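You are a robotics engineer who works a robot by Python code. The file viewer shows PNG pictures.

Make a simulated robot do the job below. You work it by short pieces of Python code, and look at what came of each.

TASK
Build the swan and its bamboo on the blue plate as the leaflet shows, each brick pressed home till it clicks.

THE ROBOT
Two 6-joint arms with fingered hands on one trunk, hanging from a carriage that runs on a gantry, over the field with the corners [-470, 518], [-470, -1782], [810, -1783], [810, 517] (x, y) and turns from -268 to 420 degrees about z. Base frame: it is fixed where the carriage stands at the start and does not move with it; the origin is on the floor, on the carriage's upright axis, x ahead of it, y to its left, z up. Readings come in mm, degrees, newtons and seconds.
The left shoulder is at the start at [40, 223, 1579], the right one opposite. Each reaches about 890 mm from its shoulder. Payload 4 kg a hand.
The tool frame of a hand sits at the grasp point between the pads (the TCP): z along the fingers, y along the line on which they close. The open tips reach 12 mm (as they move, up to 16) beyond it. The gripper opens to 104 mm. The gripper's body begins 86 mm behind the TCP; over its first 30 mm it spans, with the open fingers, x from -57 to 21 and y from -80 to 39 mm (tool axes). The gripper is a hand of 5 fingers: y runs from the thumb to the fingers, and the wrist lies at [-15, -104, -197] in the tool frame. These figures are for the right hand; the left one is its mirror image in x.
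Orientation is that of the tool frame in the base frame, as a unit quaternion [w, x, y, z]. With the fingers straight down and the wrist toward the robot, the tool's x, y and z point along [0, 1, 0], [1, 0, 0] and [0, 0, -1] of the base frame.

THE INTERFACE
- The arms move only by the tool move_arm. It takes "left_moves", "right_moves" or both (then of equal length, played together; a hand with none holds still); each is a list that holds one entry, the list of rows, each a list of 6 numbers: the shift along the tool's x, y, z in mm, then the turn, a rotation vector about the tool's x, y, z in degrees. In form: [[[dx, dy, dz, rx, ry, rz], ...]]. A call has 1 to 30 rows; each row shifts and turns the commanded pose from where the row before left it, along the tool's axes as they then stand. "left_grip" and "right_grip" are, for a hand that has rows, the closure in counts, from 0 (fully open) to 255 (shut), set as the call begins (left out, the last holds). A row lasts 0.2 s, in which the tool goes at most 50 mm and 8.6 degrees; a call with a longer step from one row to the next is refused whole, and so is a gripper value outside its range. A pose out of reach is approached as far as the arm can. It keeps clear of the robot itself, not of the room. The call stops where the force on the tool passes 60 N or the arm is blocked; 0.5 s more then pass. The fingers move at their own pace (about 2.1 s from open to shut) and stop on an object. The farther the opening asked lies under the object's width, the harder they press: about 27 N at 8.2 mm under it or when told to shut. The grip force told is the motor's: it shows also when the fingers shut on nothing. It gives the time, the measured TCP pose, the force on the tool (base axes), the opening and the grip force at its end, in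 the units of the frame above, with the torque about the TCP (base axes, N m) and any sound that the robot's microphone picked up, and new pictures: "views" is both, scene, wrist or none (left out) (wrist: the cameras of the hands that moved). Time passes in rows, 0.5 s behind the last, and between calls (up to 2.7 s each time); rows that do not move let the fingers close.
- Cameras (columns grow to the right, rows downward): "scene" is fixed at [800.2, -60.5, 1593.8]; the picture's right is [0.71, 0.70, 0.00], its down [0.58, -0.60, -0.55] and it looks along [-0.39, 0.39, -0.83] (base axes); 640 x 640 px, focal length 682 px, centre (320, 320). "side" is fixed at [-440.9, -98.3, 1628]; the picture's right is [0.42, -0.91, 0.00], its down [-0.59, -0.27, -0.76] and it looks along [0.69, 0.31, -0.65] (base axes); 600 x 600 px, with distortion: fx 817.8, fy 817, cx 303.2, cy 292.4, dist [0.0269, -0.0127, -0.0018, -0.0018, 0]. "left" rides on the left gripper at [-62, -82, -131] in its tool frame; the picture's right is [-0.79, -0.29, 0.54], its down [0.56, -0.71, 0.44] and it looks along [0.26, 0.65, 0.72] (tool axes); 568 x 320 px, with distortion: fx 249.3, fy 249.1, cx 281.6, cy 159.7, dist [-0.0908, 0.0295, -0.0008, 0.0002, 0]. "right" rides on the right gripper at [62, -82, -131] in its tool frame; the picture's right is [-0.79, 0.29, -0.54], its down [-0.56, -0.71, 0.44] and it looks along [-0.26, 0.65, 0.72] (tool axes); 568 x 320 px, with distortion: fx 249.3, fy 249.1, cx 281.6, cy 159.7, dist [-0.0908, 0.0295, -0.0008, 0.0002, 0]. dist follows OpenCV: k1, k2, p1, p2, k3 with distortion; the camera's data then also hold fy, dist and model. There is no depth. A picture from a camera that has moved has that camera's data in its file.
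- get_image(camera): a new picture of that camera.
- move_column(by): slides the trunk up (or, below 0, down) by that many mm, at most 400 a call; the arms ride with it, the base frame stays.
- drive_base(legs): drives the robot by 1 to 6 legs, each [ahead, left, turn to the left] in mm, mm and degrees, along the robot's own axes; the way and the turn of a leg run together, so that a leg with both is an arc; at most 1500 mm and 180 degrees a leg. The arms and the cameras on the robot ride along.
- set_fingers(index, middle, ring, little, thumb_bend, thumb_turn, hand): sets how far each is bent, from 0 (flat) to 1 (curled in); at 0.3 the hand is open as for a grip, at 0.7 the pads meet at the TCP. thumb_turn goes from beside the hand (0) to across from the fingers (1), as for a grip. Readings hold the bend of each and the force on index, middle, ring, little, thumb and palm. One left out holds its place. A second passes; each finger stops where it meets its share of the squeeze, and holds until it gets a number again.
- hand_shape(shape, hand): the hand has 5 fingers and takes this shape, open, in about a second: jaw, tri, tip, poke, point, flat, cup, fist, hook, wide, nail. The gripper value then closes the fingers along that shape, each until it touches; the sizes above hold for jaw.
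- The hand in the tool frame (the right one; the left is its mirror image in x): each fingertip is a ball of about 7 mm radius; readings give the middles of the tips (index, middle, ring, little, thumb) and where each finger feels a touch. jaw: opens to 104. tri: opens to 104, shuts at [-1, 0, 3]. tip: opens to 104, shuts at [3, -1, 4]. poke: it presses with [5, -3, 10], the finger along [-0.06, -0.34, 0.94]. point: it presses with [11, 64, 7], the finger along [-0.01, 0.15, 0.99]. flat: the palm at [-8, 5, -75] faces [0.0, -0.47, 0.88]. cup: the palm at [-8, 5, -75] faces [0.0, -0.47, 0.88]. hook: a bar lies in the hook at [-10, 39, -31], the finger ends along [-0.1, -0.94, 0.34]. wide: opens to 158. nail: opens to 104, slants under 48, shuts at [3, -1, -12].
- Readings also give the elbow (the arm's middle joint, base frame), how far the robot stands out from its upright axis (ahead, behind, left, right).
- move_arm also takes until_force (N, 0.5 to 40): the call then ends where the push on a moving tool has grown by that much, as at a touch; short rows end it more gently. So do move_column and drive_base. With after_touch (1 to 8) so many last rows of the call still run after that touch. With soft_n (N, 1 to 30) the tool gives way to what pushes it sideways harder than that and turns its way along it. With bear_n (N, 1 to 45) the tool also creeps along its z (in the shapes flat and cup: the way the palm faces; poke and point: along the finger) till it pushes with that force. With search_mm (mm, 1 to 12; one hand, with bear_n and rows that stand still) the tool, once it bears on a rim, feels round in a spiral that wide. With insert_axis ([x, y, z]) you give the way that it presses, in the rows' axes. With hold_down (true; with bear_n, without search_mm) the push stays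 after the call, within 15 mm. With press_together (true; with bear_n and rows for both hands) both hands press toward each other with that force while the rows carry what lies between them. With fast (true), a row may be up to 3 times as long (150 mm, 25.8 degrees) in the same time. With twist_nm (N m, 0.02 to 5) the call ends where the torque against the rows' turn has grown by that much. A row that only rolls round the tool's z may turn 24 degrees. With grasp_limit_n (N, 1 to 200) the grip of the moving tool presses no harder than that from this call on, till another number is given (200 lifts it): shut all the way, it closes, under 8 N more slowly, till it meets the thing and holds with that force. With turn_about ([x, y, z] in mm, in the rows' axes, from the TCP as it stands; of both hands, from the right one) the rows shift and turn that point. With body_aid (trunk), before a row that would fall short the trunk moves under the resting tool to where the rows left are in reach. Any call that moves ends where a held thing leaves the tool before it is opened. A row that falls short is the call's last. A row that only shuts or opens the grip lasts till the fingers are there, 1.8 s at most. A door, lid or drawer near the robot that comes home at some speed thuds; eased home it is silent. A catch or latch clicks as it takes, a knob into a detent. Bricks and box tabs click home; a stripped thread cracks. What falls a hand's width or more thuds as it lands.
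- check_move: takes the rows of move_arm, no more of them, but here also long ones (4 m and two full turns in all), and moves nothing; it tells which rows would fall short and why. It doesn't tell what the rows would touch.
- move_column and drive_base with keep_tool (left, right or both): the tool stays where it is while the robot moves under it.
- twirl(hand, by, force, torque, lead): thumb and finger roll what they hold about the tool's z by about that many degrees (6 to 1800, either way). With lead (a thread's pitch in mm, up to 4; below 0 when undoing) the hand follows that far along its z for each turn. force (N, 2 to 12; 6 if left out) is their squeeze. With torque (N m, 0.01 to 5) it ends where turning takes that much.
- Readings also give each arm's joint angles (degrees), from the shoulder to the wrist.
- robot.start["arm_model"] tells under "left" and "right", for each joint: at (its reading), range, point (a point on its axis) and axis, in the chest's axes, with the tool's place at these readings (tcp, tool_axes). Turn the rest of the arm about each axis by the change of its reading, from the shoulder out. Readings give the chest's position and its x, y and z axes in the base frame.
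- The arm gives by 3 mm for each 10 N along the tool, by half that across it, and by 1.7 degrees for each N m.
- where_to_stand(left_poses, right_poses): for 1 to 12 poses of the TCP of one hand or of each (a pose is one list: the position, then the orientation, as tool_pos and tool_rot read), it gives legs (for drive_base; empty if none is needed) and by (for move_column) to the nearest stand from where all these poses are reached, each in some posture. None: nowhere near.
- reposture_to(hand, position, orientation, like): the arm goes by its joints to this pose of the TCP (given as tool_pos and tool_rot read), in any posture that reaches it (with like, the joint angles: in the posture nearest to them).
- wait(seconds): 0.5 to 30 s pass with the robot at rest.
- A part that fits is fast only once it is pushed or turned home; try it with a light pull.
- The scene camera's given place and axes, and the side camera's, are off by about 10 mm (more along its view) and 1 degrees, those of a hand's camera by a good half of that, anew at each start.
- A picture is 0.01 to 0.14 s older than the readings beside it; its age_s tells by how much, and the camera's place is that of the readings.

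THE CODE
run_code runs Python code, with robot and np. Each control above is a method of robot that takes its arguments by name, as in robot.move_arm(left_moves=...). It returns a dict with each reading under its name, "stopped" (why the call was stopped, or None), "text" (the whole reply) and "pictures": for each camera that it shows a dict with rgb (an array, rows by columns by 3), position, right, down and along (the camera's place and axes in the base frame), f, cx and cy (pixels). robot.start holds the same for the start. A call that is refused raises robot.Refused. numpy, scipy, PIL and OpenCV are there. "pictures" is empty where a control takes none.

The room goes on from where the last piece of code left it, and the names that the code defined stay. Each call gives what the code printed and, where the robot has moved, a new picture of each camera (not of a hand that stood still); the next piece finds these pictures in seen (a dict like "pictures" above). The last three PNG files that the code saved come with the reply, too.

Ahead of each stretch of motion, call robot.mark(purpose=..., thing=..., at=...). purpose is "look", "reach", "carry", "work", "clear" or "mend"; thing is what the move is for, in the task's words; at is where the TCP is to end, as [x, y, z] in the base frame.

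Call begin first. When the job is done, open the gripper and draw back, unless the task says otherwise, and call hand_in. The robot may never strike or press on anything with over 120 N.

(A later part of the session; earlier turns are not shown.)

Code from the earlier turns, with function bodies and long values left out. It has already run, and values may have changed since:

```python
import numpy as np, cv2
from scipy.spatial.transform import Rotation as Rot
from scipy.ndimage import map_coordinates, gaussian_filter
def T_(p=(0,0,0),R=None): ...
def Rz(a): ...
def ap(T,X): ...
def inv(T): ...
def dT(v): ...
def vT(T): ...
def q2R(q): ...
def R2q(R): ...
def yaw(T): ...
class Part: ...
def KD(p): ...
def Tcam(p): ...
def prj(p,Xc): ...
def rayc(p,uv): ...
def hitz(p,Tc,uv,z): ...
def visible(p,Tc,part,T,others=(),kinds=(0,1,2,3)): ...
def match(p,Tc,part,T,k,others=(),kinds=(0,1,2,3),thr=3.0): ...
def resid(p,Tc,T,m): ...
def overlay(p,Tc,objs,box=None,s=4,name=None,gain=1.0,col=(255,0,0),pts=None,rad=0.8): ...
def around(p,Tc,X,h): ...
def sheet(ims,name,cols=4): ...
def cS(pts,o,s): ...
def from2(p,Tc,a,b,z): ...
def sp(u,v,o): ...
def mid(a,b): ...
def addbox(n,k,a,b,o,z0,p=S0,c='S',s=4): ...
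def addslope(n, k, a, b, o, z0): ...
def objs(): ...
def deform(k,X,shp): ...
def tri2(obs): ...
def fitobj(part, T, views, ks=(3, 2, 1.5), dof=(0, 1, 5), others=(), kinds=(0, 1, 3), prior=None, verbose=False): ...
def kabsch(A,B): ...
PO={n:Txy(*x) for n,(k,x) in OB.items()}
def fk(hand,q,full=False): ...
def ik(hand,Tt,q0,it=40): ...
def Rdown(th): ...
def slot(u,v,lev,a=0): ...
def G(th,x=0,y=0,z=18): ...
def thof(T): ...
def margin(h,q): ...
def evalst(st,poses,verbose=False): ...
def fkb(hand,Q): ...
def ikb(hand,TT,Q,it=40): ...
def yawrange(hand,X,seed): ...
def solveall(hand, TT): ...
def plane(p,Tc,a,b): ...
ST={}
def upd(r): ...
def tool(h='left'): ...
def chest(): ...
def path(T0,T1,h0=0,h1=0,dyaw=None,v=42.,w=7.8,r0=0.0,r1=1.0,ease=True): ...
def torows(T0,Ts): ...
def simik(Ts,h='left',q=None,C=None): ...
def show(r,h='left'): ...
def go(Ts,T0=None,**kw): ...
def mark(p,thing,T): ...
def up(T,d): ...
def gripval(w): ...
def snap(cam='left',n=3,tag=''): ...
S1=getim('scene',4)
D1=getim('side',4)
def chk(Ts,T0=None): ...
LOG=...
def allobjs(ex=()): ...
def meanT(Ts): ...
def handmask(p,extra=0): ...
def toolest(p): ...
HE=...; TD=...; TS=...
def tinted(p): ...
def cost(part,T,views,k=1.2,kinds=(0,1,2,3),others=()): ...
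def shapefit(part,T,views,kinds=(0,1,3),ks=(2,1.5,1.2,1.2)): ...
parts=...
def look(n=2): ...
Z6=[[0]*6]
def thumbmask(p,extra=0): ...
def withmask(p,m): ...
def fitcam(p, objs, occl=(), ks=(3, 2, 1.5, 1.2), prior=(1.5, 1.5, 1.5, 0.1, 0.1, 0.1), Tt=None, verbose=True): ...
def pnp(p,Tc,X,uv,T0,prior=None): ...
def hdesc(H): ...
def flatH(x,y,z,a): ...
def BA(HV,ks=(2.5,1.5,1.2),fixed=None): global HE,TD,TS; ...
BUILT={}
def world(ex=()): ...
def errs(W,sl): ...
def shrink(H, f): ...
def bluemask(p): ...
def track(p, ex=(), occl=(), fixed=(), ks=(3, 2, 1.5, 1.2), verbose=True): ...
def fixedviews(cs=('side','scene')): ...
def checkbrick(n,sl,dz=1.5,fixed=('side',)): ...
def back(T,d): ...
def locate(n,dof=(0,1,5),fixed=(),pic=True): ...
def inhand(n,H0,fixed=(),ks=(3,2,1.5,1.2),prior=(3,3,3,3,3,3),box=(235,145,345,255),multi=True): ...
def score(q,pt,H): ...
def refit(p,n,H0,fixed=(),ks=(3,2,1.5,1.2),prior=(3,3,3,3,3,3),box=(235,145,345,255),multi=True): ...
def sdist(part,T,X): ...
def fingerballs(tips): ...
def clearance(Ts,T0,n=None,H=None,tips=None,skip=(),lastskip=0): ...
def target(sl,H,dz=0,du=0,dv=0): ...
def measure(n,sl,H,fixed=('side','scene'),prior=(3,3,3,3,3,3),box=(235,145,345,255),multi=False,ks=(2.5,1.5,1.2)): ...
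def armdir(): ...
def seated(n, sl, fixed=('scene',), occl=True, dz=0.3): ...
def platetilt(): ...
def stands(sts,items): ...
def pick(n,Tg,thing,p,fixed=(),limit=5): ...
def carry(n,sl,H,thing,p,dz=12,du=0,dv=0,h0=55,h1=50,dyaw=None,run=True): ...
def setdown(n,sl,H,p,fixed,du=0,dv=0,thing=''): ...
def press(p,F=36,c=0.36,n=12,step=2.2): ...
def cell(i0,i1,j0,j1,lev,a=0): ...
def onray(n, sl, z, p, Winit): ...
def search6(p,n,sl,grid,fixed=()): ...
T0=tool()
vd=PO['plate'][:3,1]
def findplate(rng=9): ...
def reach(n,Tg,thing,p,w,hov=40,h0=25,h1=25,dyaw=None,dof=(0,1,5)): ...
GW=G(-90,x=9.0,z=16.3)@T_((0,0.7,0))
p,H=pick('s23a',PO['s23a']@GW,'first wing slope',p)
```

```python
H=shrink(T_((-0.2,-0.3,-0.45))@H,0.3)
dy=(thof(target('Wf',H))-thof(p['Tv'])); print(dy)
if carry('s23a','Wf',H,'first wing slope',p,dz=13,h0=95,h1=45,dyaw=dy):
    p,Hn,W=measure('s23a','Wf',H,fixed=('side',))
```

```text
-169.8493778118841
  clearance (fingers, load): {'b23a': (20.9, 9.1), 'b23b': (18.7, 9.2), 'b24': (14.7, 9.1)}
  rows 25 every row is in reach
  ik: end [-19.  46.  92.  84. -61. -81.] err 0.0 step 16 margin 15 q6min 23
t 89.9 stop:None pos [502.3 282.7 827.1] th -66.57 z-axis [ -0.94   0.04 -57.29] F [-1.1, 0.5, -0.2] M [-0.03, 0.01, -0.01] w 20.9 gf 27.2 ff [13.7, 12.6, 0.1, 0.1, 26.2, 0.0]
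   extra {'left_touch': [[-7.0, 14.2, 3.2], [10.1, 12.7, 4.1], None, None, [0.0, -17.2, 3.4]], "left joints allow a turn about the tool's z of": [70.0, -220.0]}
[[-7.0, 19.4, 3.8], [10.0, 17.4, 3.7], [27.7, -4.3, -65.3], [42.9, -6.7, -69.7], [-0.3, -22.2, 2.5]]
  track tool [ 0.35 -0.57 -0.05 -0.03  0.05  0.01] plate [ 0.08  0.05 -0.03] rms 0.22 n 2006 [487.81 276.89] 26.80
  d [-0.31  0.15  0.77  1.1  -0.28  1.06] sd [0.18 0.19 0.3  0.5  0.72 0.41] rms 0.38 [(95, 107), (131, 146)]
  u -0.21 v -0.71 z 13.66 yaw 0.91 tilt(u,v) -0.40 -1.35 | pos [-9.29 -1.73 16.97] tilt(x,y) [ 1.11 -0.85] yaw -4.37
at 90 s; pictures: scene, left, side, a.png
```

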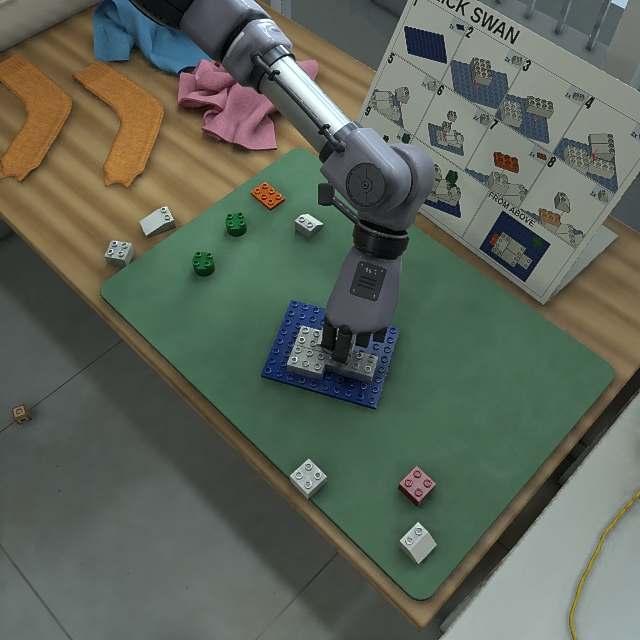

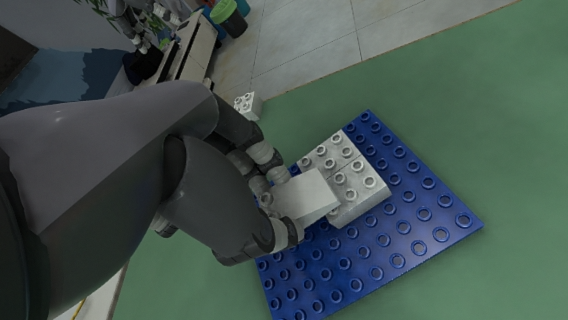

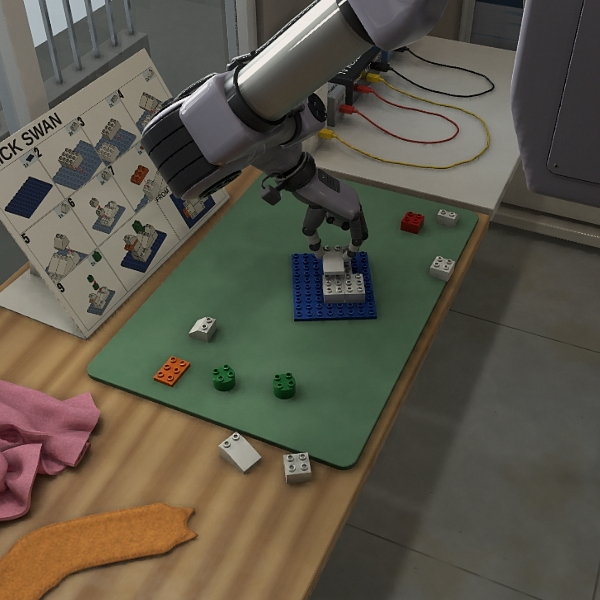

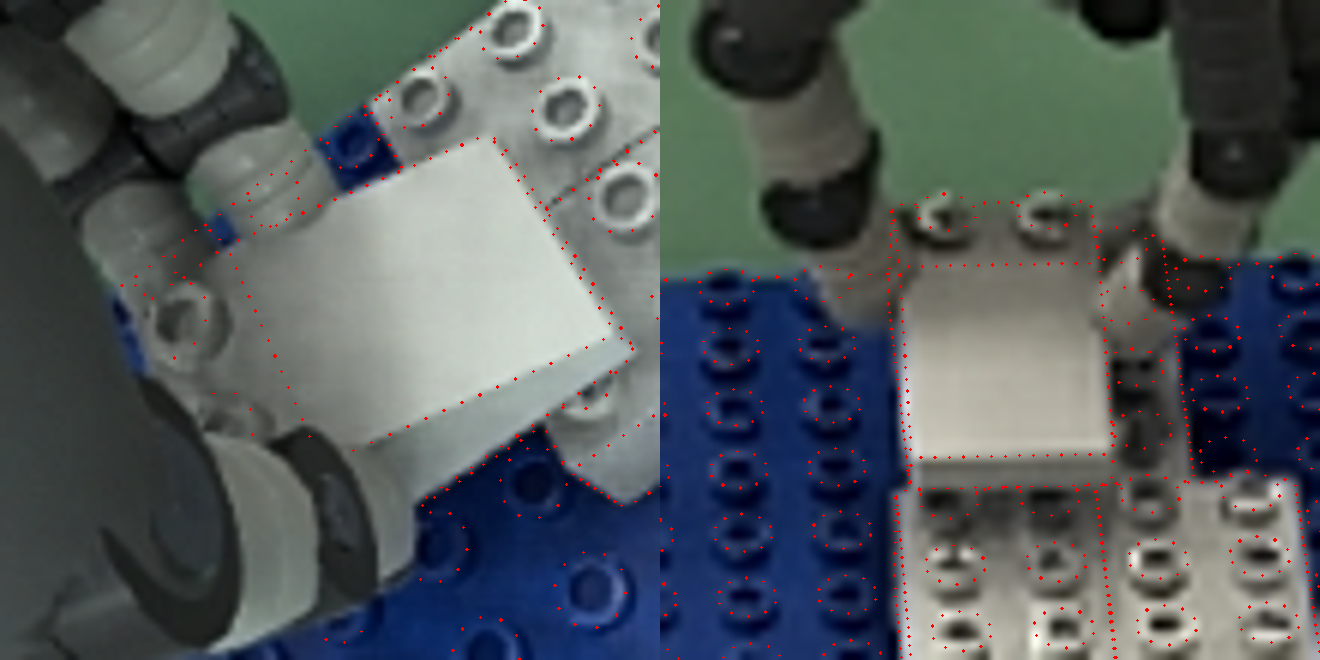

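```python
H=shrink(Hn,0.6)
p,Hn,W,ok=setdown('s23a','Wf',H,p,('side',),thing='first wing slope')
if ok:
    r=press(p,28); p,W=seated('s23a','Wf',fixed=('side',),dz=0.3 if 'heard' in r else 2)
```

```text
t 90.6 stop:None pos [504.2 284.1 819.9] th -67.15 z-axis [ -0.09  -0.72 -57.3 ] F [0.2, 0.0, -0.3] M [-0.01, 0.01, 0.0] w 20.9 gf 27.3 ff [13.2, 13.5, 0.1, 0.0, 26.7, 0.1]
   extra {'left_touch': [[-7.4, 15.4, 4.2], [9.7, 14.4, 3.6], None, None, [-0.4, -16.7, 3.7]], "left joints allow a turn about the tool's z of": [80.0, -220.0]}
  track tool [-0.08 -0.63  0.35 -0.01  0.02 -0.03] plate [-0.    0.01  0.05] rms 0.22 n 1987 [487.81 276.9 ] 26.85
  d [ 0.19  0.4   0.2   0.52 -0.6  -0.31] sd [0.17 0.18 0.28 0.51 0.73 0.38] rms 0.32 [(94, 107), (133, 146)]
  u 0.92 v 0.14 z 7.40 yaw 0.03 tilt(u,v) -1.03 -0.32 | pos [-9.07 -1.94 16.77] tilt(x,y) [ 1.42 -0.76] yaw -4.06
t 92.2 stop:stopped in row 6 (left hand): the force on the tool changed by as much as was asked; the commanded pose now lies on the row's line, as far along as the tool got pos [502.5 281.6 818.3] th -67.74 z-axis [ -0.54  -0.81 -57.29] F [-0.5, -0.6, 1.0] M [-0.01, -0.02, -0.02] w 20.8 gf 27.1 ff [13.0, 14.3, 0.0, 0.0, 27.5, 0.1]
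   extra {'left_touch': [[-6.9, 13.5, 3.9], [9.7, 14.1, 4.9], None, None, [-0.2, -16.8, 3.5]], "left joints allow a turn about the tool's z of": [80.0, -220.0], 'stopped in row 6 (left hand)': "the force on the tool changed by as much as was asked; the commanded pose now lies on the row's line, as far along as the tool got"}
  track tool [-0.28  0.43  0.19  0.02  0.03 -0.01] plate [ 0.02 -0.02 -0.05] rms 0.23 n 1944 [487.83 276.88] 26.80
  d [ 0.36  0.59  0.16  0.95 -0.65 -0.78] sd [0.18 0.2  0.28 0.54 0.72 0.39] rms 0.35 [(96, 107), (103, 115)]
  u -1.27 v 0.34 z 5.02 yaw -1.10 tilt(u,v) -0.68 -0.32 | pos [-8.78 -2.14 16.7 ] tilt(x,y) [ 1.59 -1.01] yaw -3.43
at 92 s; pictures: scene, left, side, a.png
```

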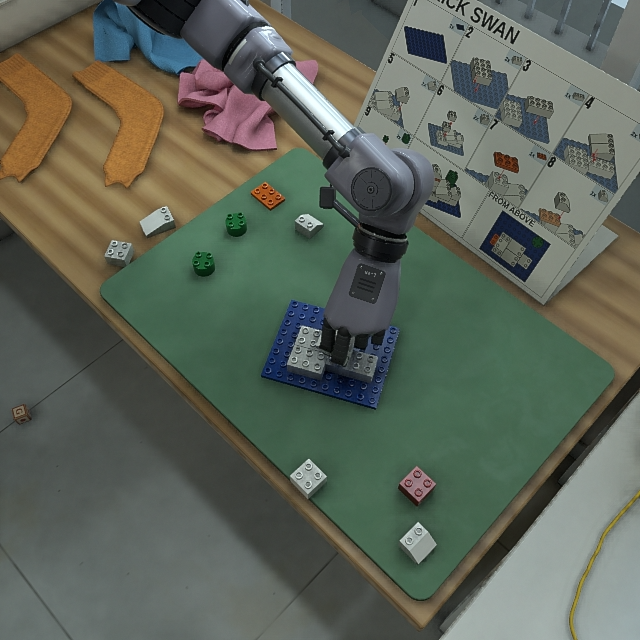

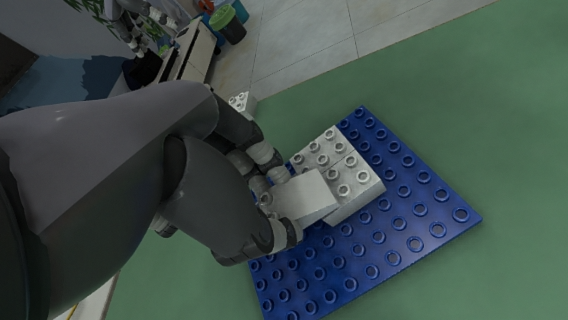

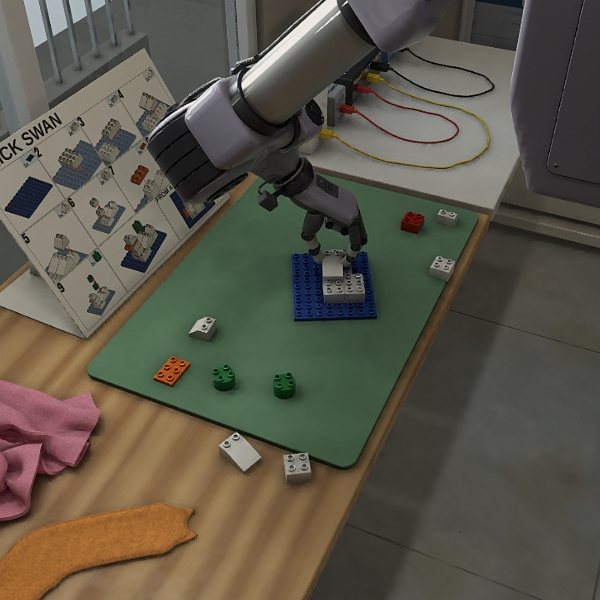

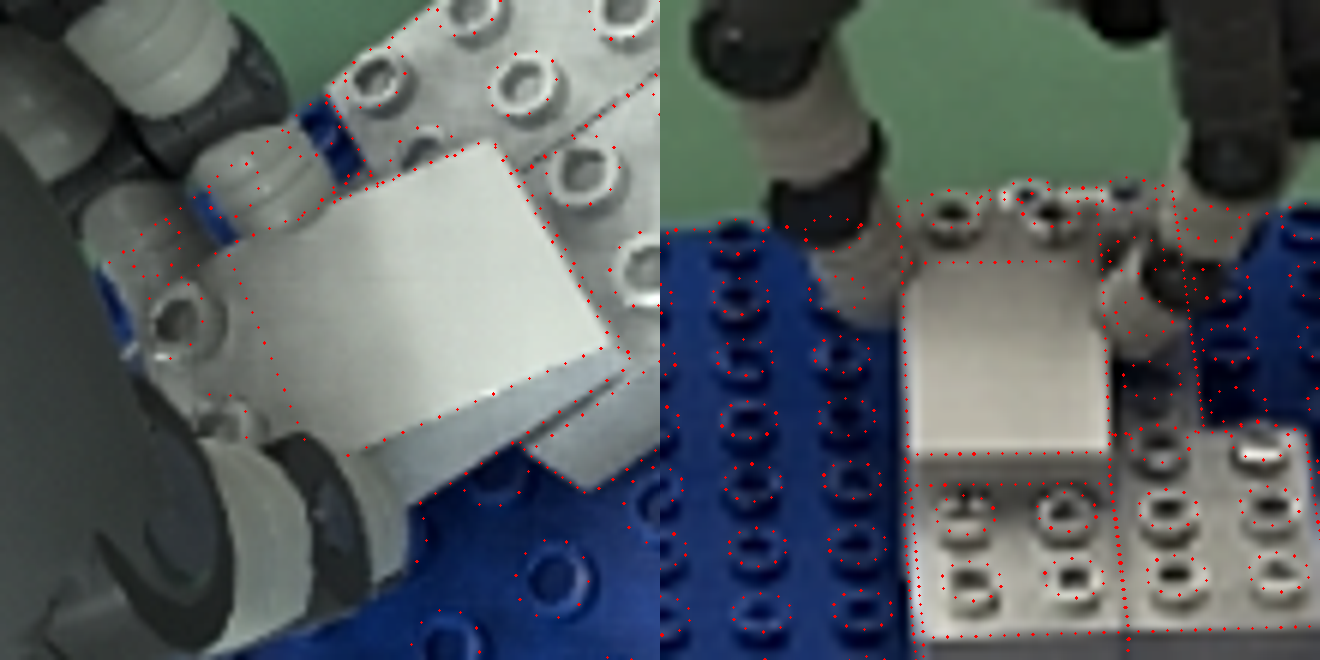

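```python
r=upd(robot.move_arm(left_moves=[Z6*5],bear_n=28,search_mm=2.5)); show(r); print(ST['left_fingertips'])
p,W=seated('s23a','Wf',fixed=('side',),dz=0.3 if 'heard' in r else 3)
```

```text
t 96.1 stop:stopped in row 5 (left hand): it sank and bears again, or is held from two sides; the commanded pose is now the measured one pos [505.3 282.4 811.8] th -65.97 z-axis [ -2.63  -1.96 -57.21] F [-1.1, 0.4, 6.5] M [0.02, 0.0, -0.01] w 21.6 gf 27.1 ff [13.0, 13.7, 0.0, 0.1, 28.6, 0.0]
   extra {'left_mean force': [-1.15, -0.15, 10.5], 'left_touch': [[-7.3, 13.9, 4.1], [9.6, 12.5, 3.2], None, None, [0.2, -18.1, 2.6]], 'right_mean force': [-0.11, 0.01, 0.01], "left joints allow a turn about the tool's z of": [80.0, -220.0], 'the left tool went since the first touch': [1.4, -0.5, -4.5], 'stopped in row 5 (left hand)': 'it sank and bears again, or is held from two sides; the commanded pose is now the measured one'}
[[-6.8, 17.9, 3.8], [10.0, 17.0, 3.1], [27.7, -4.3, -65.3], [42.9, -6.7, -69.7], [0.0, -23.7, 2.9]]
  track tool [-0.55  0.48  0.61  0.02  0.04  0.  ] plate [-0.06 -0.56 -0.07] rms 0.21 n 1946 [487.76 276.31] 26.73
  d [ 0.3   0.28 -2.1  -0.38 -0.43  0.36] sd [0.17 0.18 0.27 0.51 0.67 0.38] rms 0.38 [(95, 109), (131, 141)]
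  u 0.39 v 0.11 z 0.90 yaw 0.36 tilt(u,v) -0.22 0.53 | pos [-8.41 -2.59 16.43] tilt(x,y) [ 3.55 -0.15] yaw -3.02
at 96 s; pictures: scene, left, side, a.png
```

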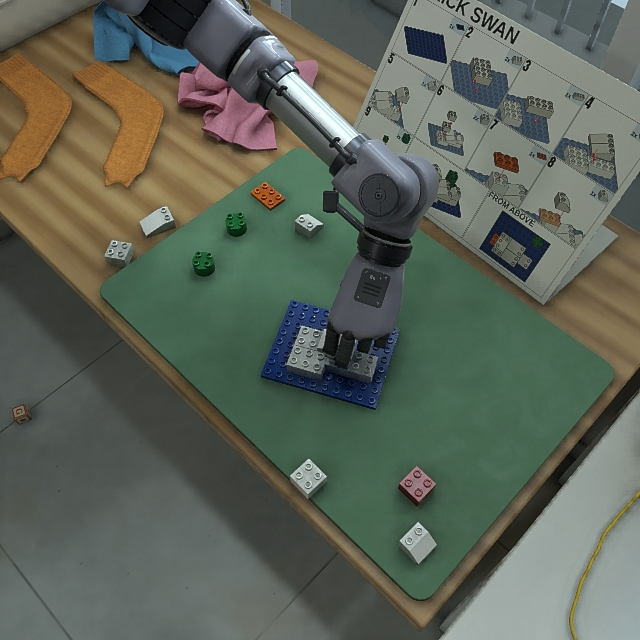

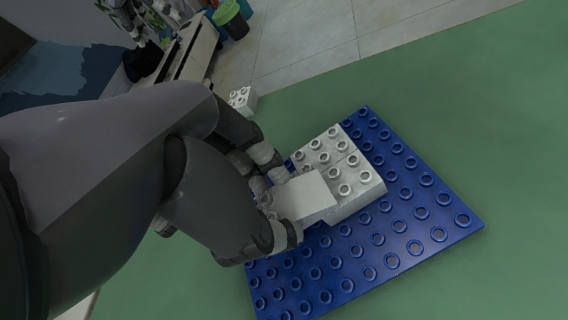

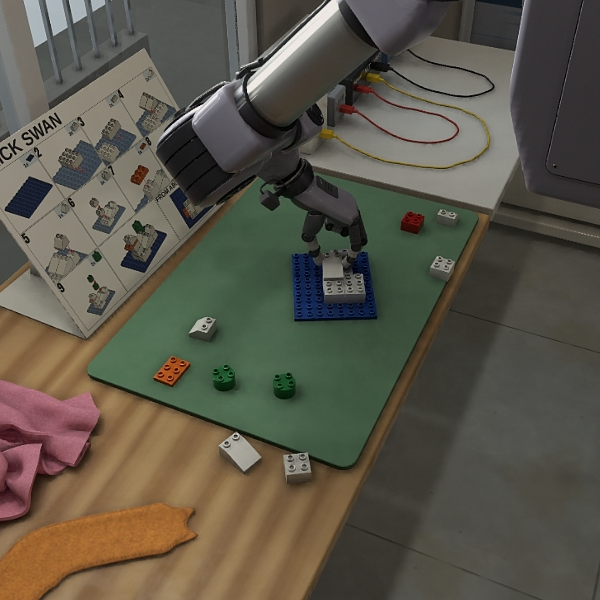

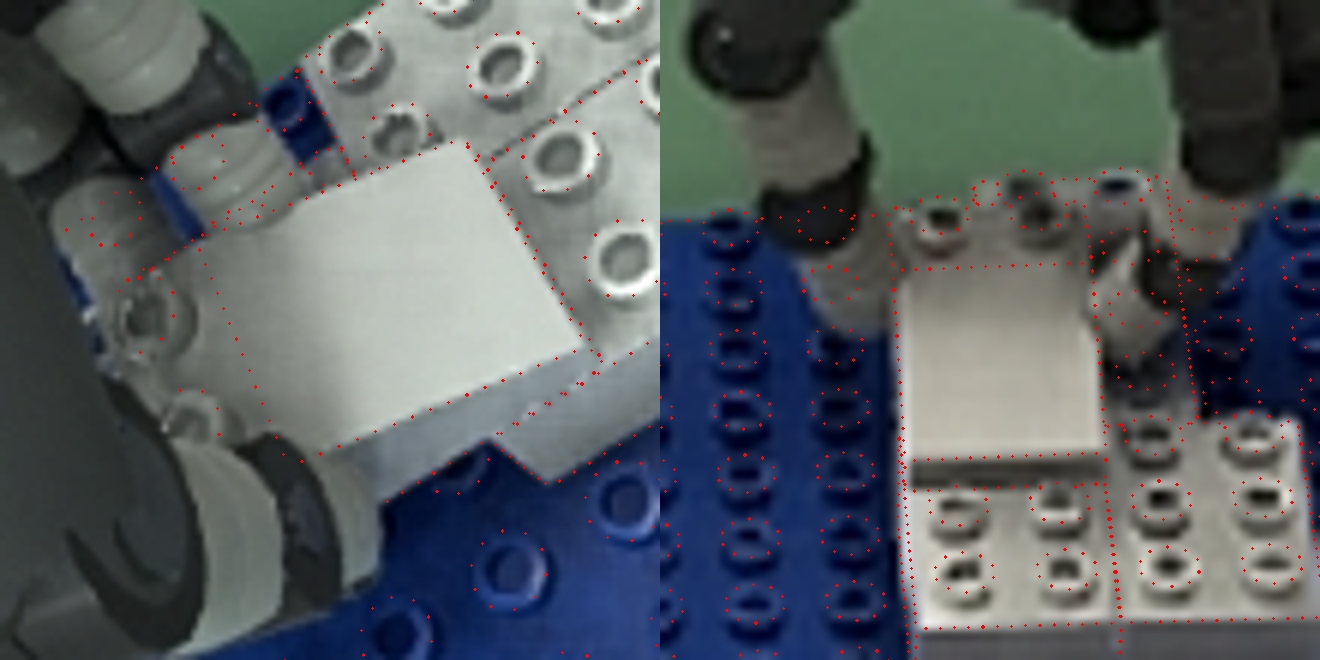

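```python
r=press(p,27); p,W=seated('s23a','Wf',fixed=('side',),dz=0.3)
```

```text
t 98.2 stop:stopped in row 8 (left hand): the force on the tool changed by as much as was asked; the commanded pose now lies on the row's line, as far along as the tool got pos [504.  278.7 811.5] th -65.97 z-axis [ -2.45  -1.69 -57.22] F [-0.5, 1.9, 7.8] M [0.02, -0.02, 0.01] w 22.3 gf 26.9 ff [12.8, 13.4, 0.1, 0.0, 27.9, 0.1]
   extra {'left_touch': [[-6.8, 11.8, 3.3], [9.7, 11.4, 2.1], None, None, [1.6, -19.6, 3.2]], "left joints allow a turn about the tool's z of": [80.0, -220.0], 'heard': 'click', 'stopped in row 8 (left hand)': "the force on the tool changed by as much as was asked; the commanded pose now lies on the row's line, as far along as the tool got"}
[[-7.7, 15.8, 3.2], [10.5, 14.8, 2.0], [27.7, -4.3, -65.3], [42.9, -6.7, -69.7], [0.1, -23.4, 3.5]]
  track tool [-0.21  0.32 -0.42  0.04  0.03 -0.  ] plate [-0.7  -1.5  -0.18] rms 0.22 n 1931 [487.06 274.82] 26.54
  d [ 0.28  0.34  0.57  0.54 -0.54  0.35] sd [0.17 0.18 0.29 0.53 0.74 0.4 ] rms 0.39 [(89, 101), (130, 140)]
  u 0.40 v 0.18 z 0.87 yaw 0.35 tilt(u,v) -0.73 -0.24 | pos [-8.24 -4.44 14.83] tilt(x,y) [ 3.71 -0.92] yaw -2.90
at 98 s; pictures: scene, left, side, a.png
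```

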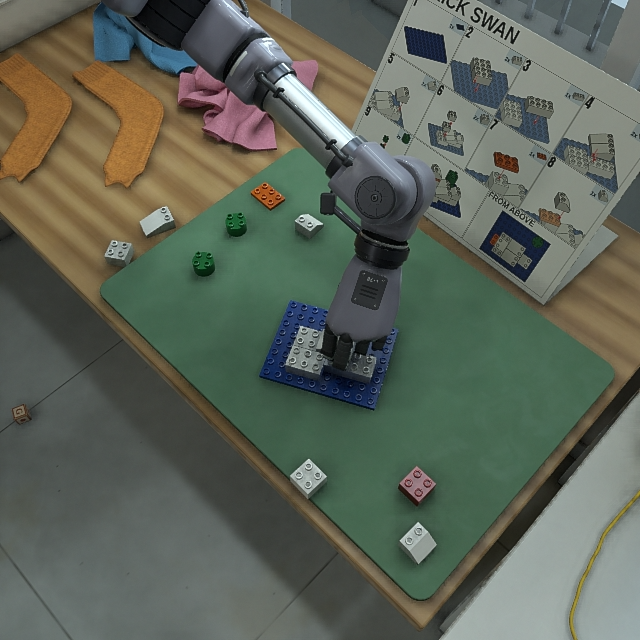

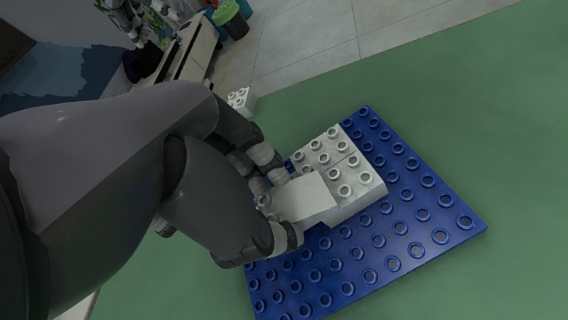

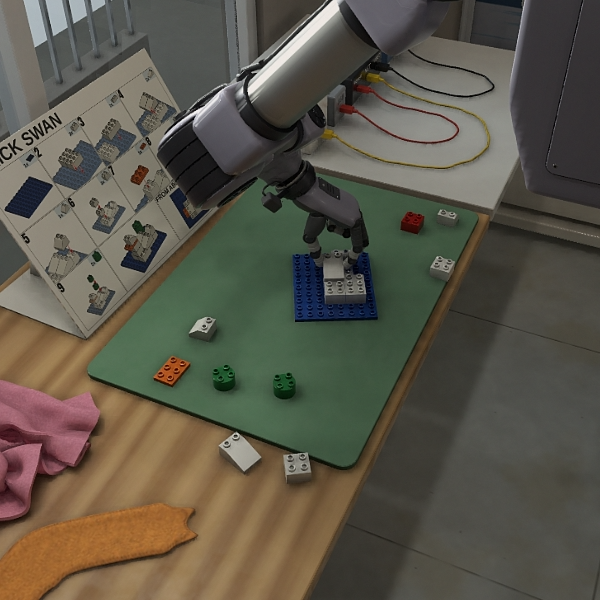

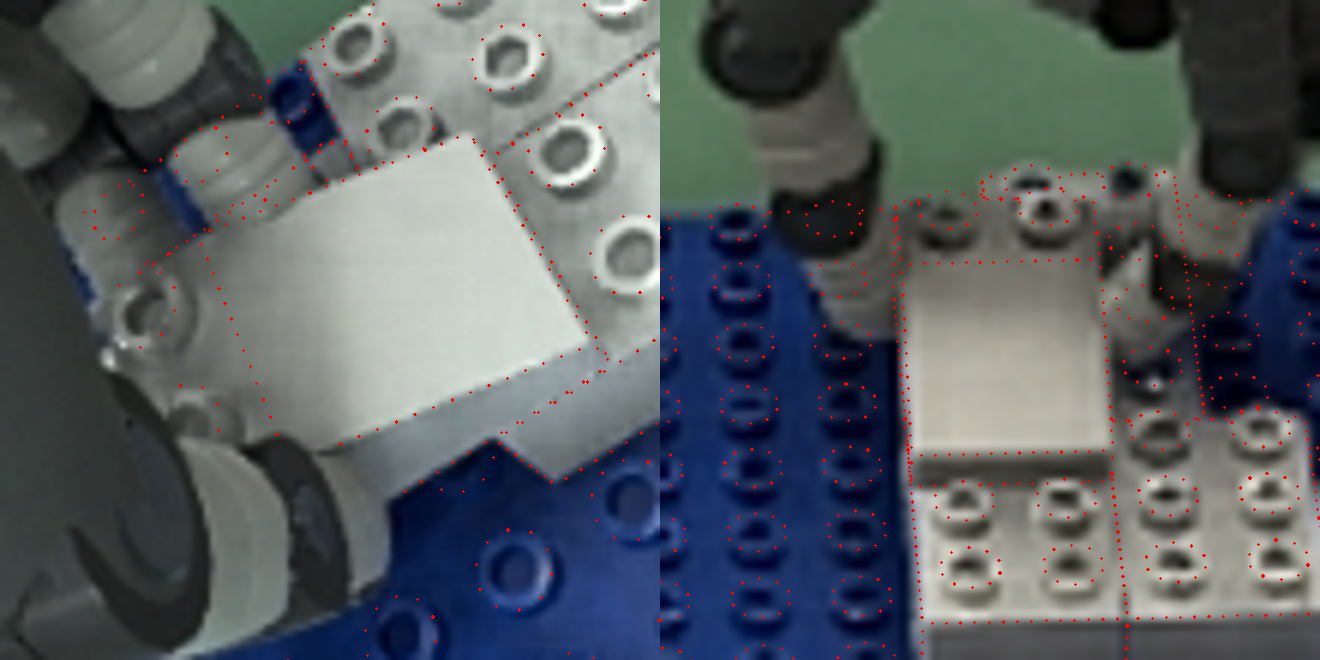

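```python
def pull(thing,extra=1.4):
    T0=tool(); F=np.array(ST['left_wrist_force']); dz=max(F[2],0)*0.42+extra; lat=np.r_[F[:2]*0.12,0]+armdir()*0.12*max(F[2],0)
    mark('work',thing,up(T0,extra))
    T1=T_(lat+[0,0,dz])@T0
    r=go([T_(lat*.5+[0,0,dz*.5])@T0,T1,T1,T1,T1],T0); return r['left_mean force'][2]
def release(thing,w,down=1.0,rise=34):
    T0=tool(); mark('clear',thing,up(T0,rise))
    return go([up(T0,-down),up(T0,-down),up(T0,5),up(T0,18),up(T0,rise)],T0,left_grip=gripval(w))
fz=pull('first wing slope'); platetilt()
if fz<-0.35:
    release('first wing slope',46,rise=40); BUILT['Wf']='s23a'
    p,W=seated('s23a','Wf',fixed=('side','scene'))
```

```text
t 99.2 stop:None pos [505.3 277.6 815.2] th -65.97 z-axis [ -2.43  -1.8  -57.22] F [-0.2, 0.0, -1.2] M [0.01, -0.05, 0.02] w 21.8 gf 27.5 ff [12.2, 13.2, 0.0, 0.0, 25.3, 0.1]
   extra {'left_mean force': [0.3, 0.15, -0.81], 'left_touch': [[-7.1, 11.4, 3.2], [10.2, 11.8, 3.5], None, None, [0.6, -19.6, 3.5]], 'right_mean force': [-0.15, -0.34, 0.05], "left joints allow a turn about the tool's z of": [70.0, -220.0]}
  d [ 0.17 -1.14  1.66  0.29  0.24 -0.54] sd [0.08 0.08 0.14 0.14 0.12 0.07] rms 0.25 [(537, 560), (623, 639)]
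t 100.7 stop:None pos [504.3 279.9 853. ] th -65.97 z-axis [ -2.45  -1.69 -57.22] F [-0.4, 0.5, 0.1] M [-0.04, 0.0, 0.02] w 45.5 gf 0.0 ff [0.1, 0.1, 0.0, 0.0, 0.1, 0.1]
   extra {"left joints allow a turn about the tool's z of": [60.0, -200.0]}
  track tool [ 0.65 -0.26  0.32  0.08  0.03  0.  ] plate [ 0.89 -0.22 -1.19] rms 0.23 n 2148 [487.95 274.6 ] 25.35
  d [ 0.24  0.17  0.18  0.14 -0.14  0.01] sd [0.15 0.15 0.19 0.55 0.55 0.31] rms 0.37 [(117, 132), (106, 109), (100, 160)]
  u 0.29 v 0.05 z 0.48 yaw 0.01 tilt(u,v) -0.19 -0.07 | pos [-5.62 -3.63 57.17] tilt(x,y) [ 3.24 -0.6 ] yaw -1.41
at 101 s; pictures: scene, left, side, a.png
```

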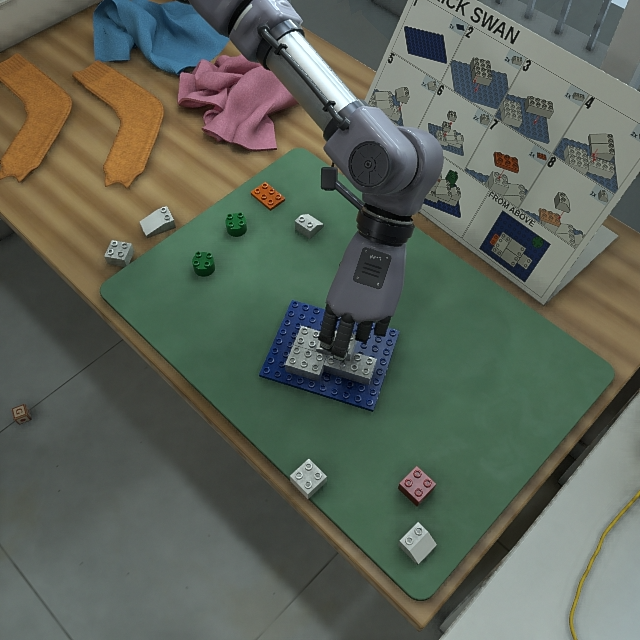

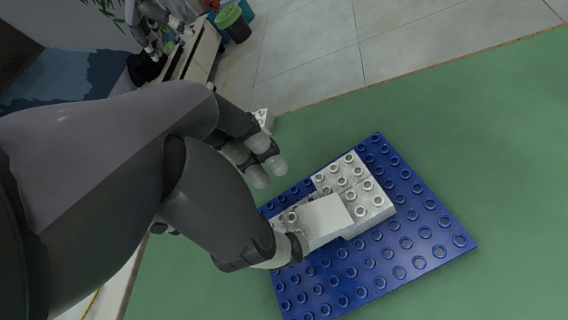

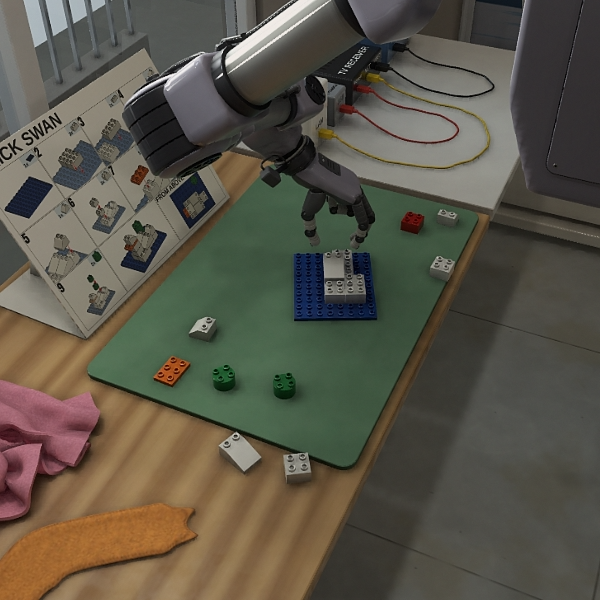

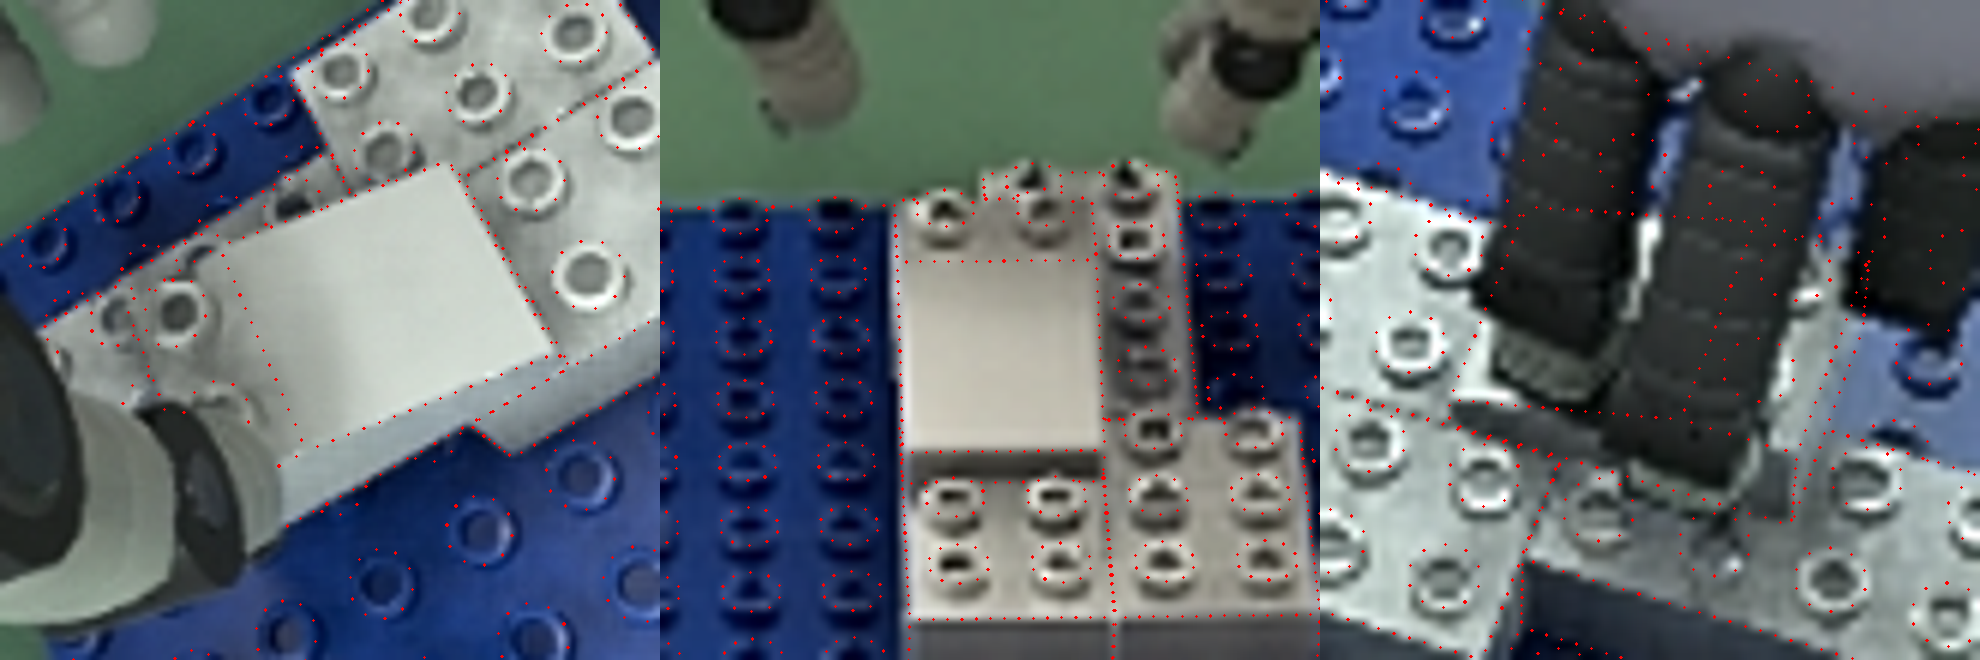

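```python
# lip height from the earlier close picture
ph=[x for x in LOG if abs(x['t']-81.5)<0.3][0]
for lip in (6.0,6.4,6.8,7.2,7.6):
    pp=Part(3,2,kind='slope',lip=lip); vs=[(ph,ph['Tv']@HE),(S1,TS),(D1,TD)]
    Wc=fitobj(pp,PO['s23a'],vs,ks=(1.5,1.2)); print(lip,[round(float(np.sqrt(np.mean(match(a,b,pp,Wc,1.2,(),(0,))['off']**2))),3) for a,b in vs])
def Rx(a): return Rot.from_euler('x',a,degrees=True).as_matrix()
Rg=Rot.from_euler('y',-5.8,degrees=True).as_matrix()@Rdown(0)
GE=T_(np.array([0,0,10.65])-Rg@np.array([0,-0.7,3.4]),Rg); print(ap(GE,[[0,-30.7,3.0],[-7.7,29.3,3.8],[9.7,29.3,3.8]]))
Tg=PO['s23b']@GE; dr=np.array([-160,0,0.]); T0=p['Tv']
Ts=path(T0,T_(-dr)@up(Tg,58),15,15,dyaw=thof(Tg)-thof(T0)); clearance(Ts,T0)
if chk(Ts,T0):
    mark('reach','second wing slope',Tg)
    go(Ts,T0,left_grip=gripval(61))
    r=upd(robot.drive_base(legs=[[-160,0,0]])); show(r); print(ST['chest position'],ST['left_fingertips'])
    p,W=locate('s23b',dof=(0,1,2,5),fixed=[(S1,TS),(D1,TD)]); PO['s23b']=W; print(W[:3,3])
```

```text
6.0 [0.341, 0.294, 0.428]
6.4 [0.342, 0.283, 0.386]
6.8 [0.34, 0.287, 0.369]
7.2 [0.311, 0.302, 0.361]
7.6 [0.333, 0.325, 0.374]
[[-29.89   0.     8.02]
 [ 29.89  -7.7   13.28]
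 [ 29.89   9.7   13.28]]
  clearance (fingers, load): {}
  rows 19 every row is in reach
  ik: end [-56.   8. 108. -48. -53. 109.] err 0.0 step 25 margin 6 q6min 12
t 104.9 stop:None pos [290.1 256.2 833.5] th 71.22 z-axis [  1.41   4.29 -57.12] F [-0.7, 0.1, -0.4] M [-0.01, 0.0, 0.0] w 59.0 gf 0.1 ff [0.1, 0.1, 0.0, 0.1, 0.1, 0.1]
   extra {"left joints allow a turn about the tool's z of": [50.0, -90.0]}
t 106.6 stop:None pos [127.8 258.2 833.2] th 71.44 z-axis [  1.19   4.45 -57.11] F [0.3, -0.1, -0.4] M [-0.02, 0.0, 0.02] w 59.0 gf 0.1 ff [0.0, 0.1, 0.1, 0.0, 0.0, 0.1]
[47.4, -148.9, 1411.0] [[-9.2, 36.9, 3.8], [10.1, 38.0, 3.3], [26.6, -7.2, -55.6], [42.1, -9.9, -61.7], [0.2, -38.6, 2.3]]
  cam d [ 0.25 -0.05  0.59 -0.03 -0.01 -0.03] sd [0.07 0.08 0.16 0.05 0.05 0.03] rms 0.23 n 683
  d [-0.04  0.   -0.04  0.  ] sd [0.06 0.09 0.13 0.22] rms 0.20 [(142, 149), (138, 151), (141, 152)]
  in tool: pos [-2.75 -6.71 72.83] tilt(x,y) [ 0.12 -5.44] yaw 0.16
[130.73 256.1  760.51]
at 107 s; pictures: scene, right, left, side, a.png
```

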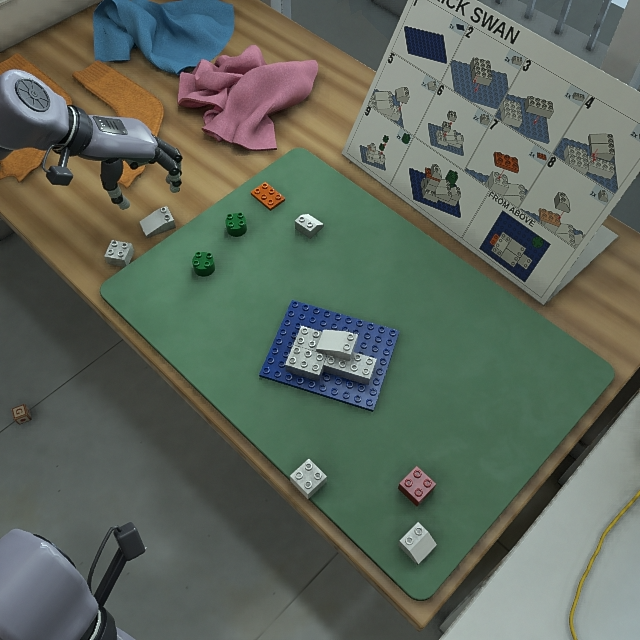

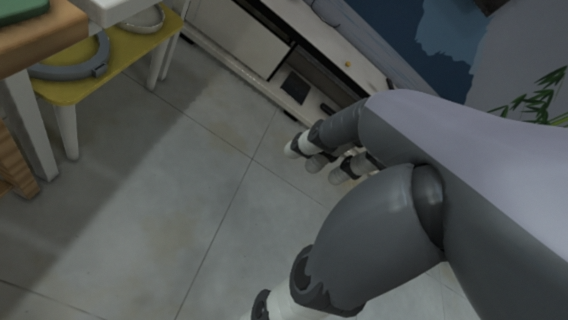

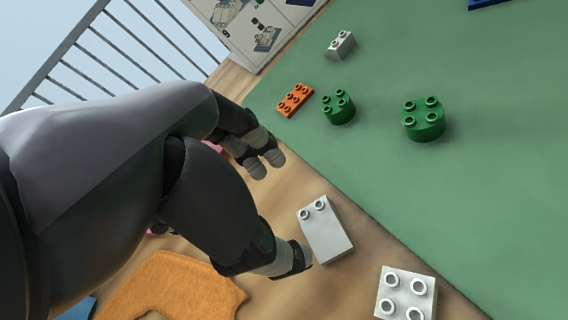

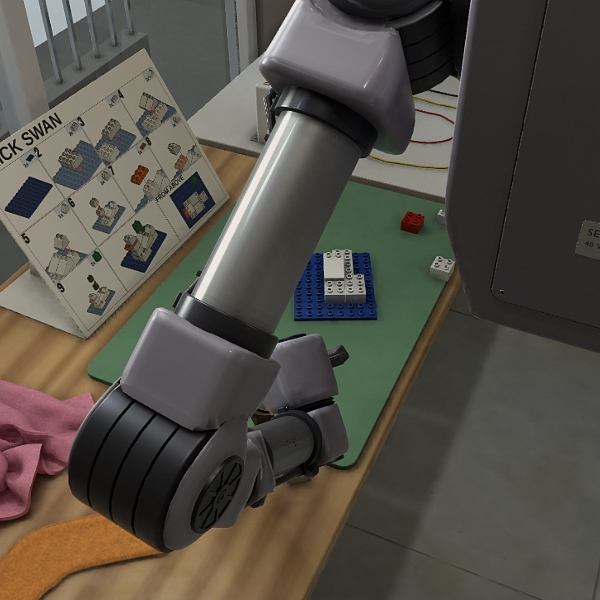

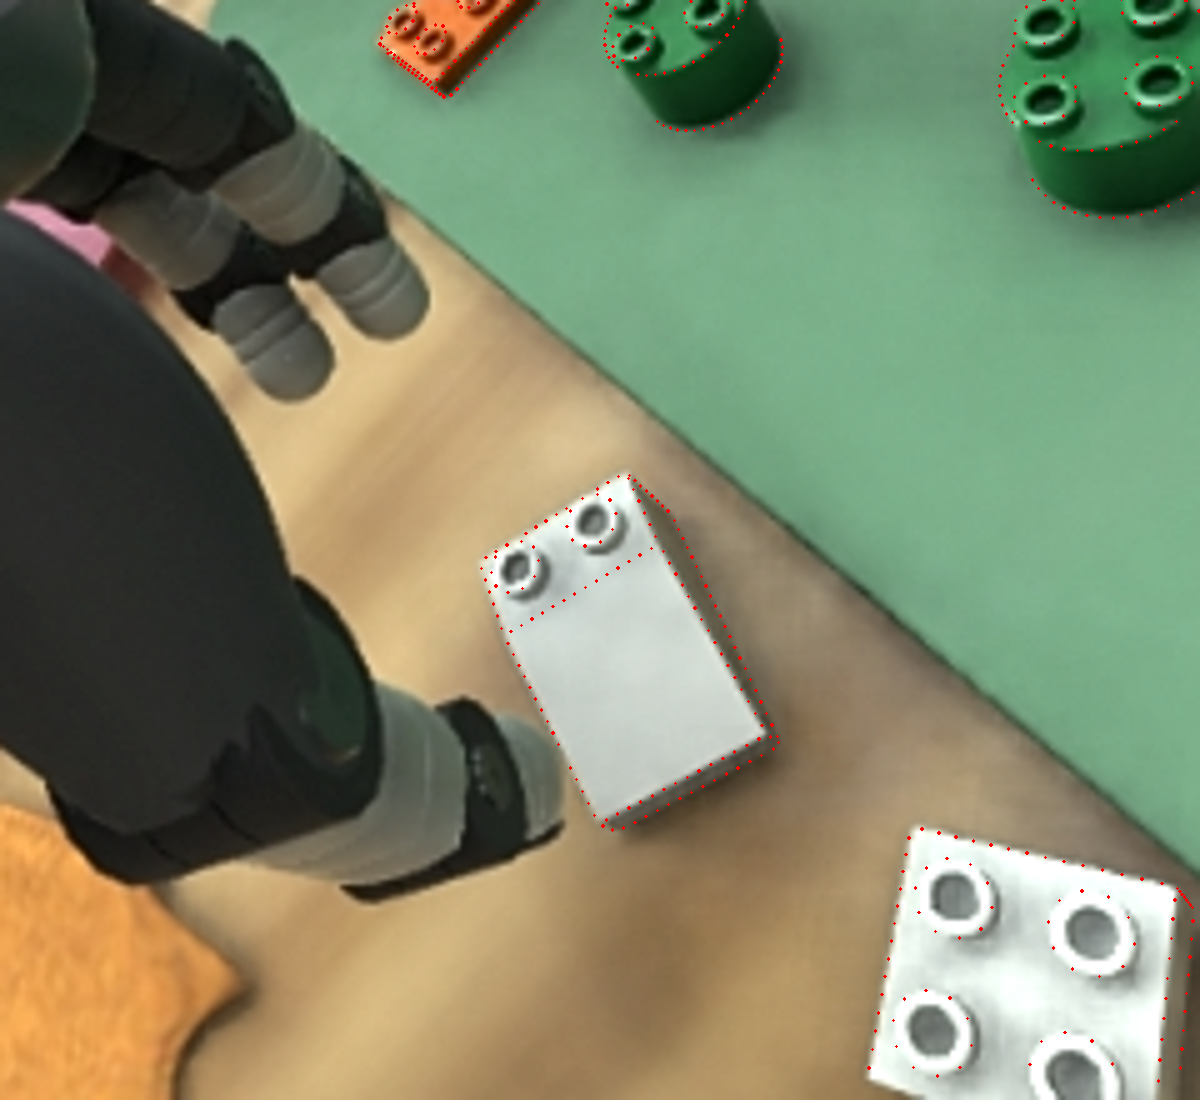

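```python
parts['s23']=Part(3,2,kind='slope',lip=7.0); parts['s22']=Part(2,2,kind='slope',lip=7.0)
print('mat edge',hitz(p,p['Tv']@HE,cS([(450,243),(700,452),(1000,706)],(200,100),5),770.4))
GE=T_(np.array([0,0,10.9])-Rg@np.array([0,-0.7,3.4]),Rg)
Tg=PO['s23b']@GE; print(ap(Tg,np.array(ST['left_fingertips'])[[0,1,4]]))
mark('reach','second wing slope',Tg)
go(path(p['Tv'],up(Tg,2.0),v=20),p['Tv'])
p=look(); p['Tv']=fitcam(p,world(),prior=(.7,.7,.7,.1,.1,.1)); print(ap(inv(PO['s23b'])@p['Tv'],p['tips'][[0,1,4]]))
```

```text
mat edge [[165.24 359.45 770.4 ]
 [165.22 271.16 770.4 ]
 [164.98 204.74 770.4 ]]
[[151.66 288.76 774.18]
 [133.74 295.99 774.86]
 [118.42 220.49 769.26]]
t 107.8 stop:None pos [131.1 255.7 776.4] th 71.45 z-axis [  1.3    4.43 -57.11] F [-0.4, 0.0, 0.0] M [-0.01, -0.01, -0.01] w 59.0 gf 0.0 ff [0.0, 0.0, 0.0, 0.0, 0.0, 0.0]
   extra {"left joints allow a turn about the tool's z of": [70.0, -90.0]}
  cam d [ 0.49  0.23  0.07 -0.05  0.04 -0.02] sd [0.05 0.08 0.14 0.05 0.06 0.02] rms 0.28 n 599
[[ 37.51  -9.74  15.57]
 [ 38.49   9.56  16.12]
 [-37.82  -0.61   9.88]]
at 108 s; pictures: scene, left, side
```

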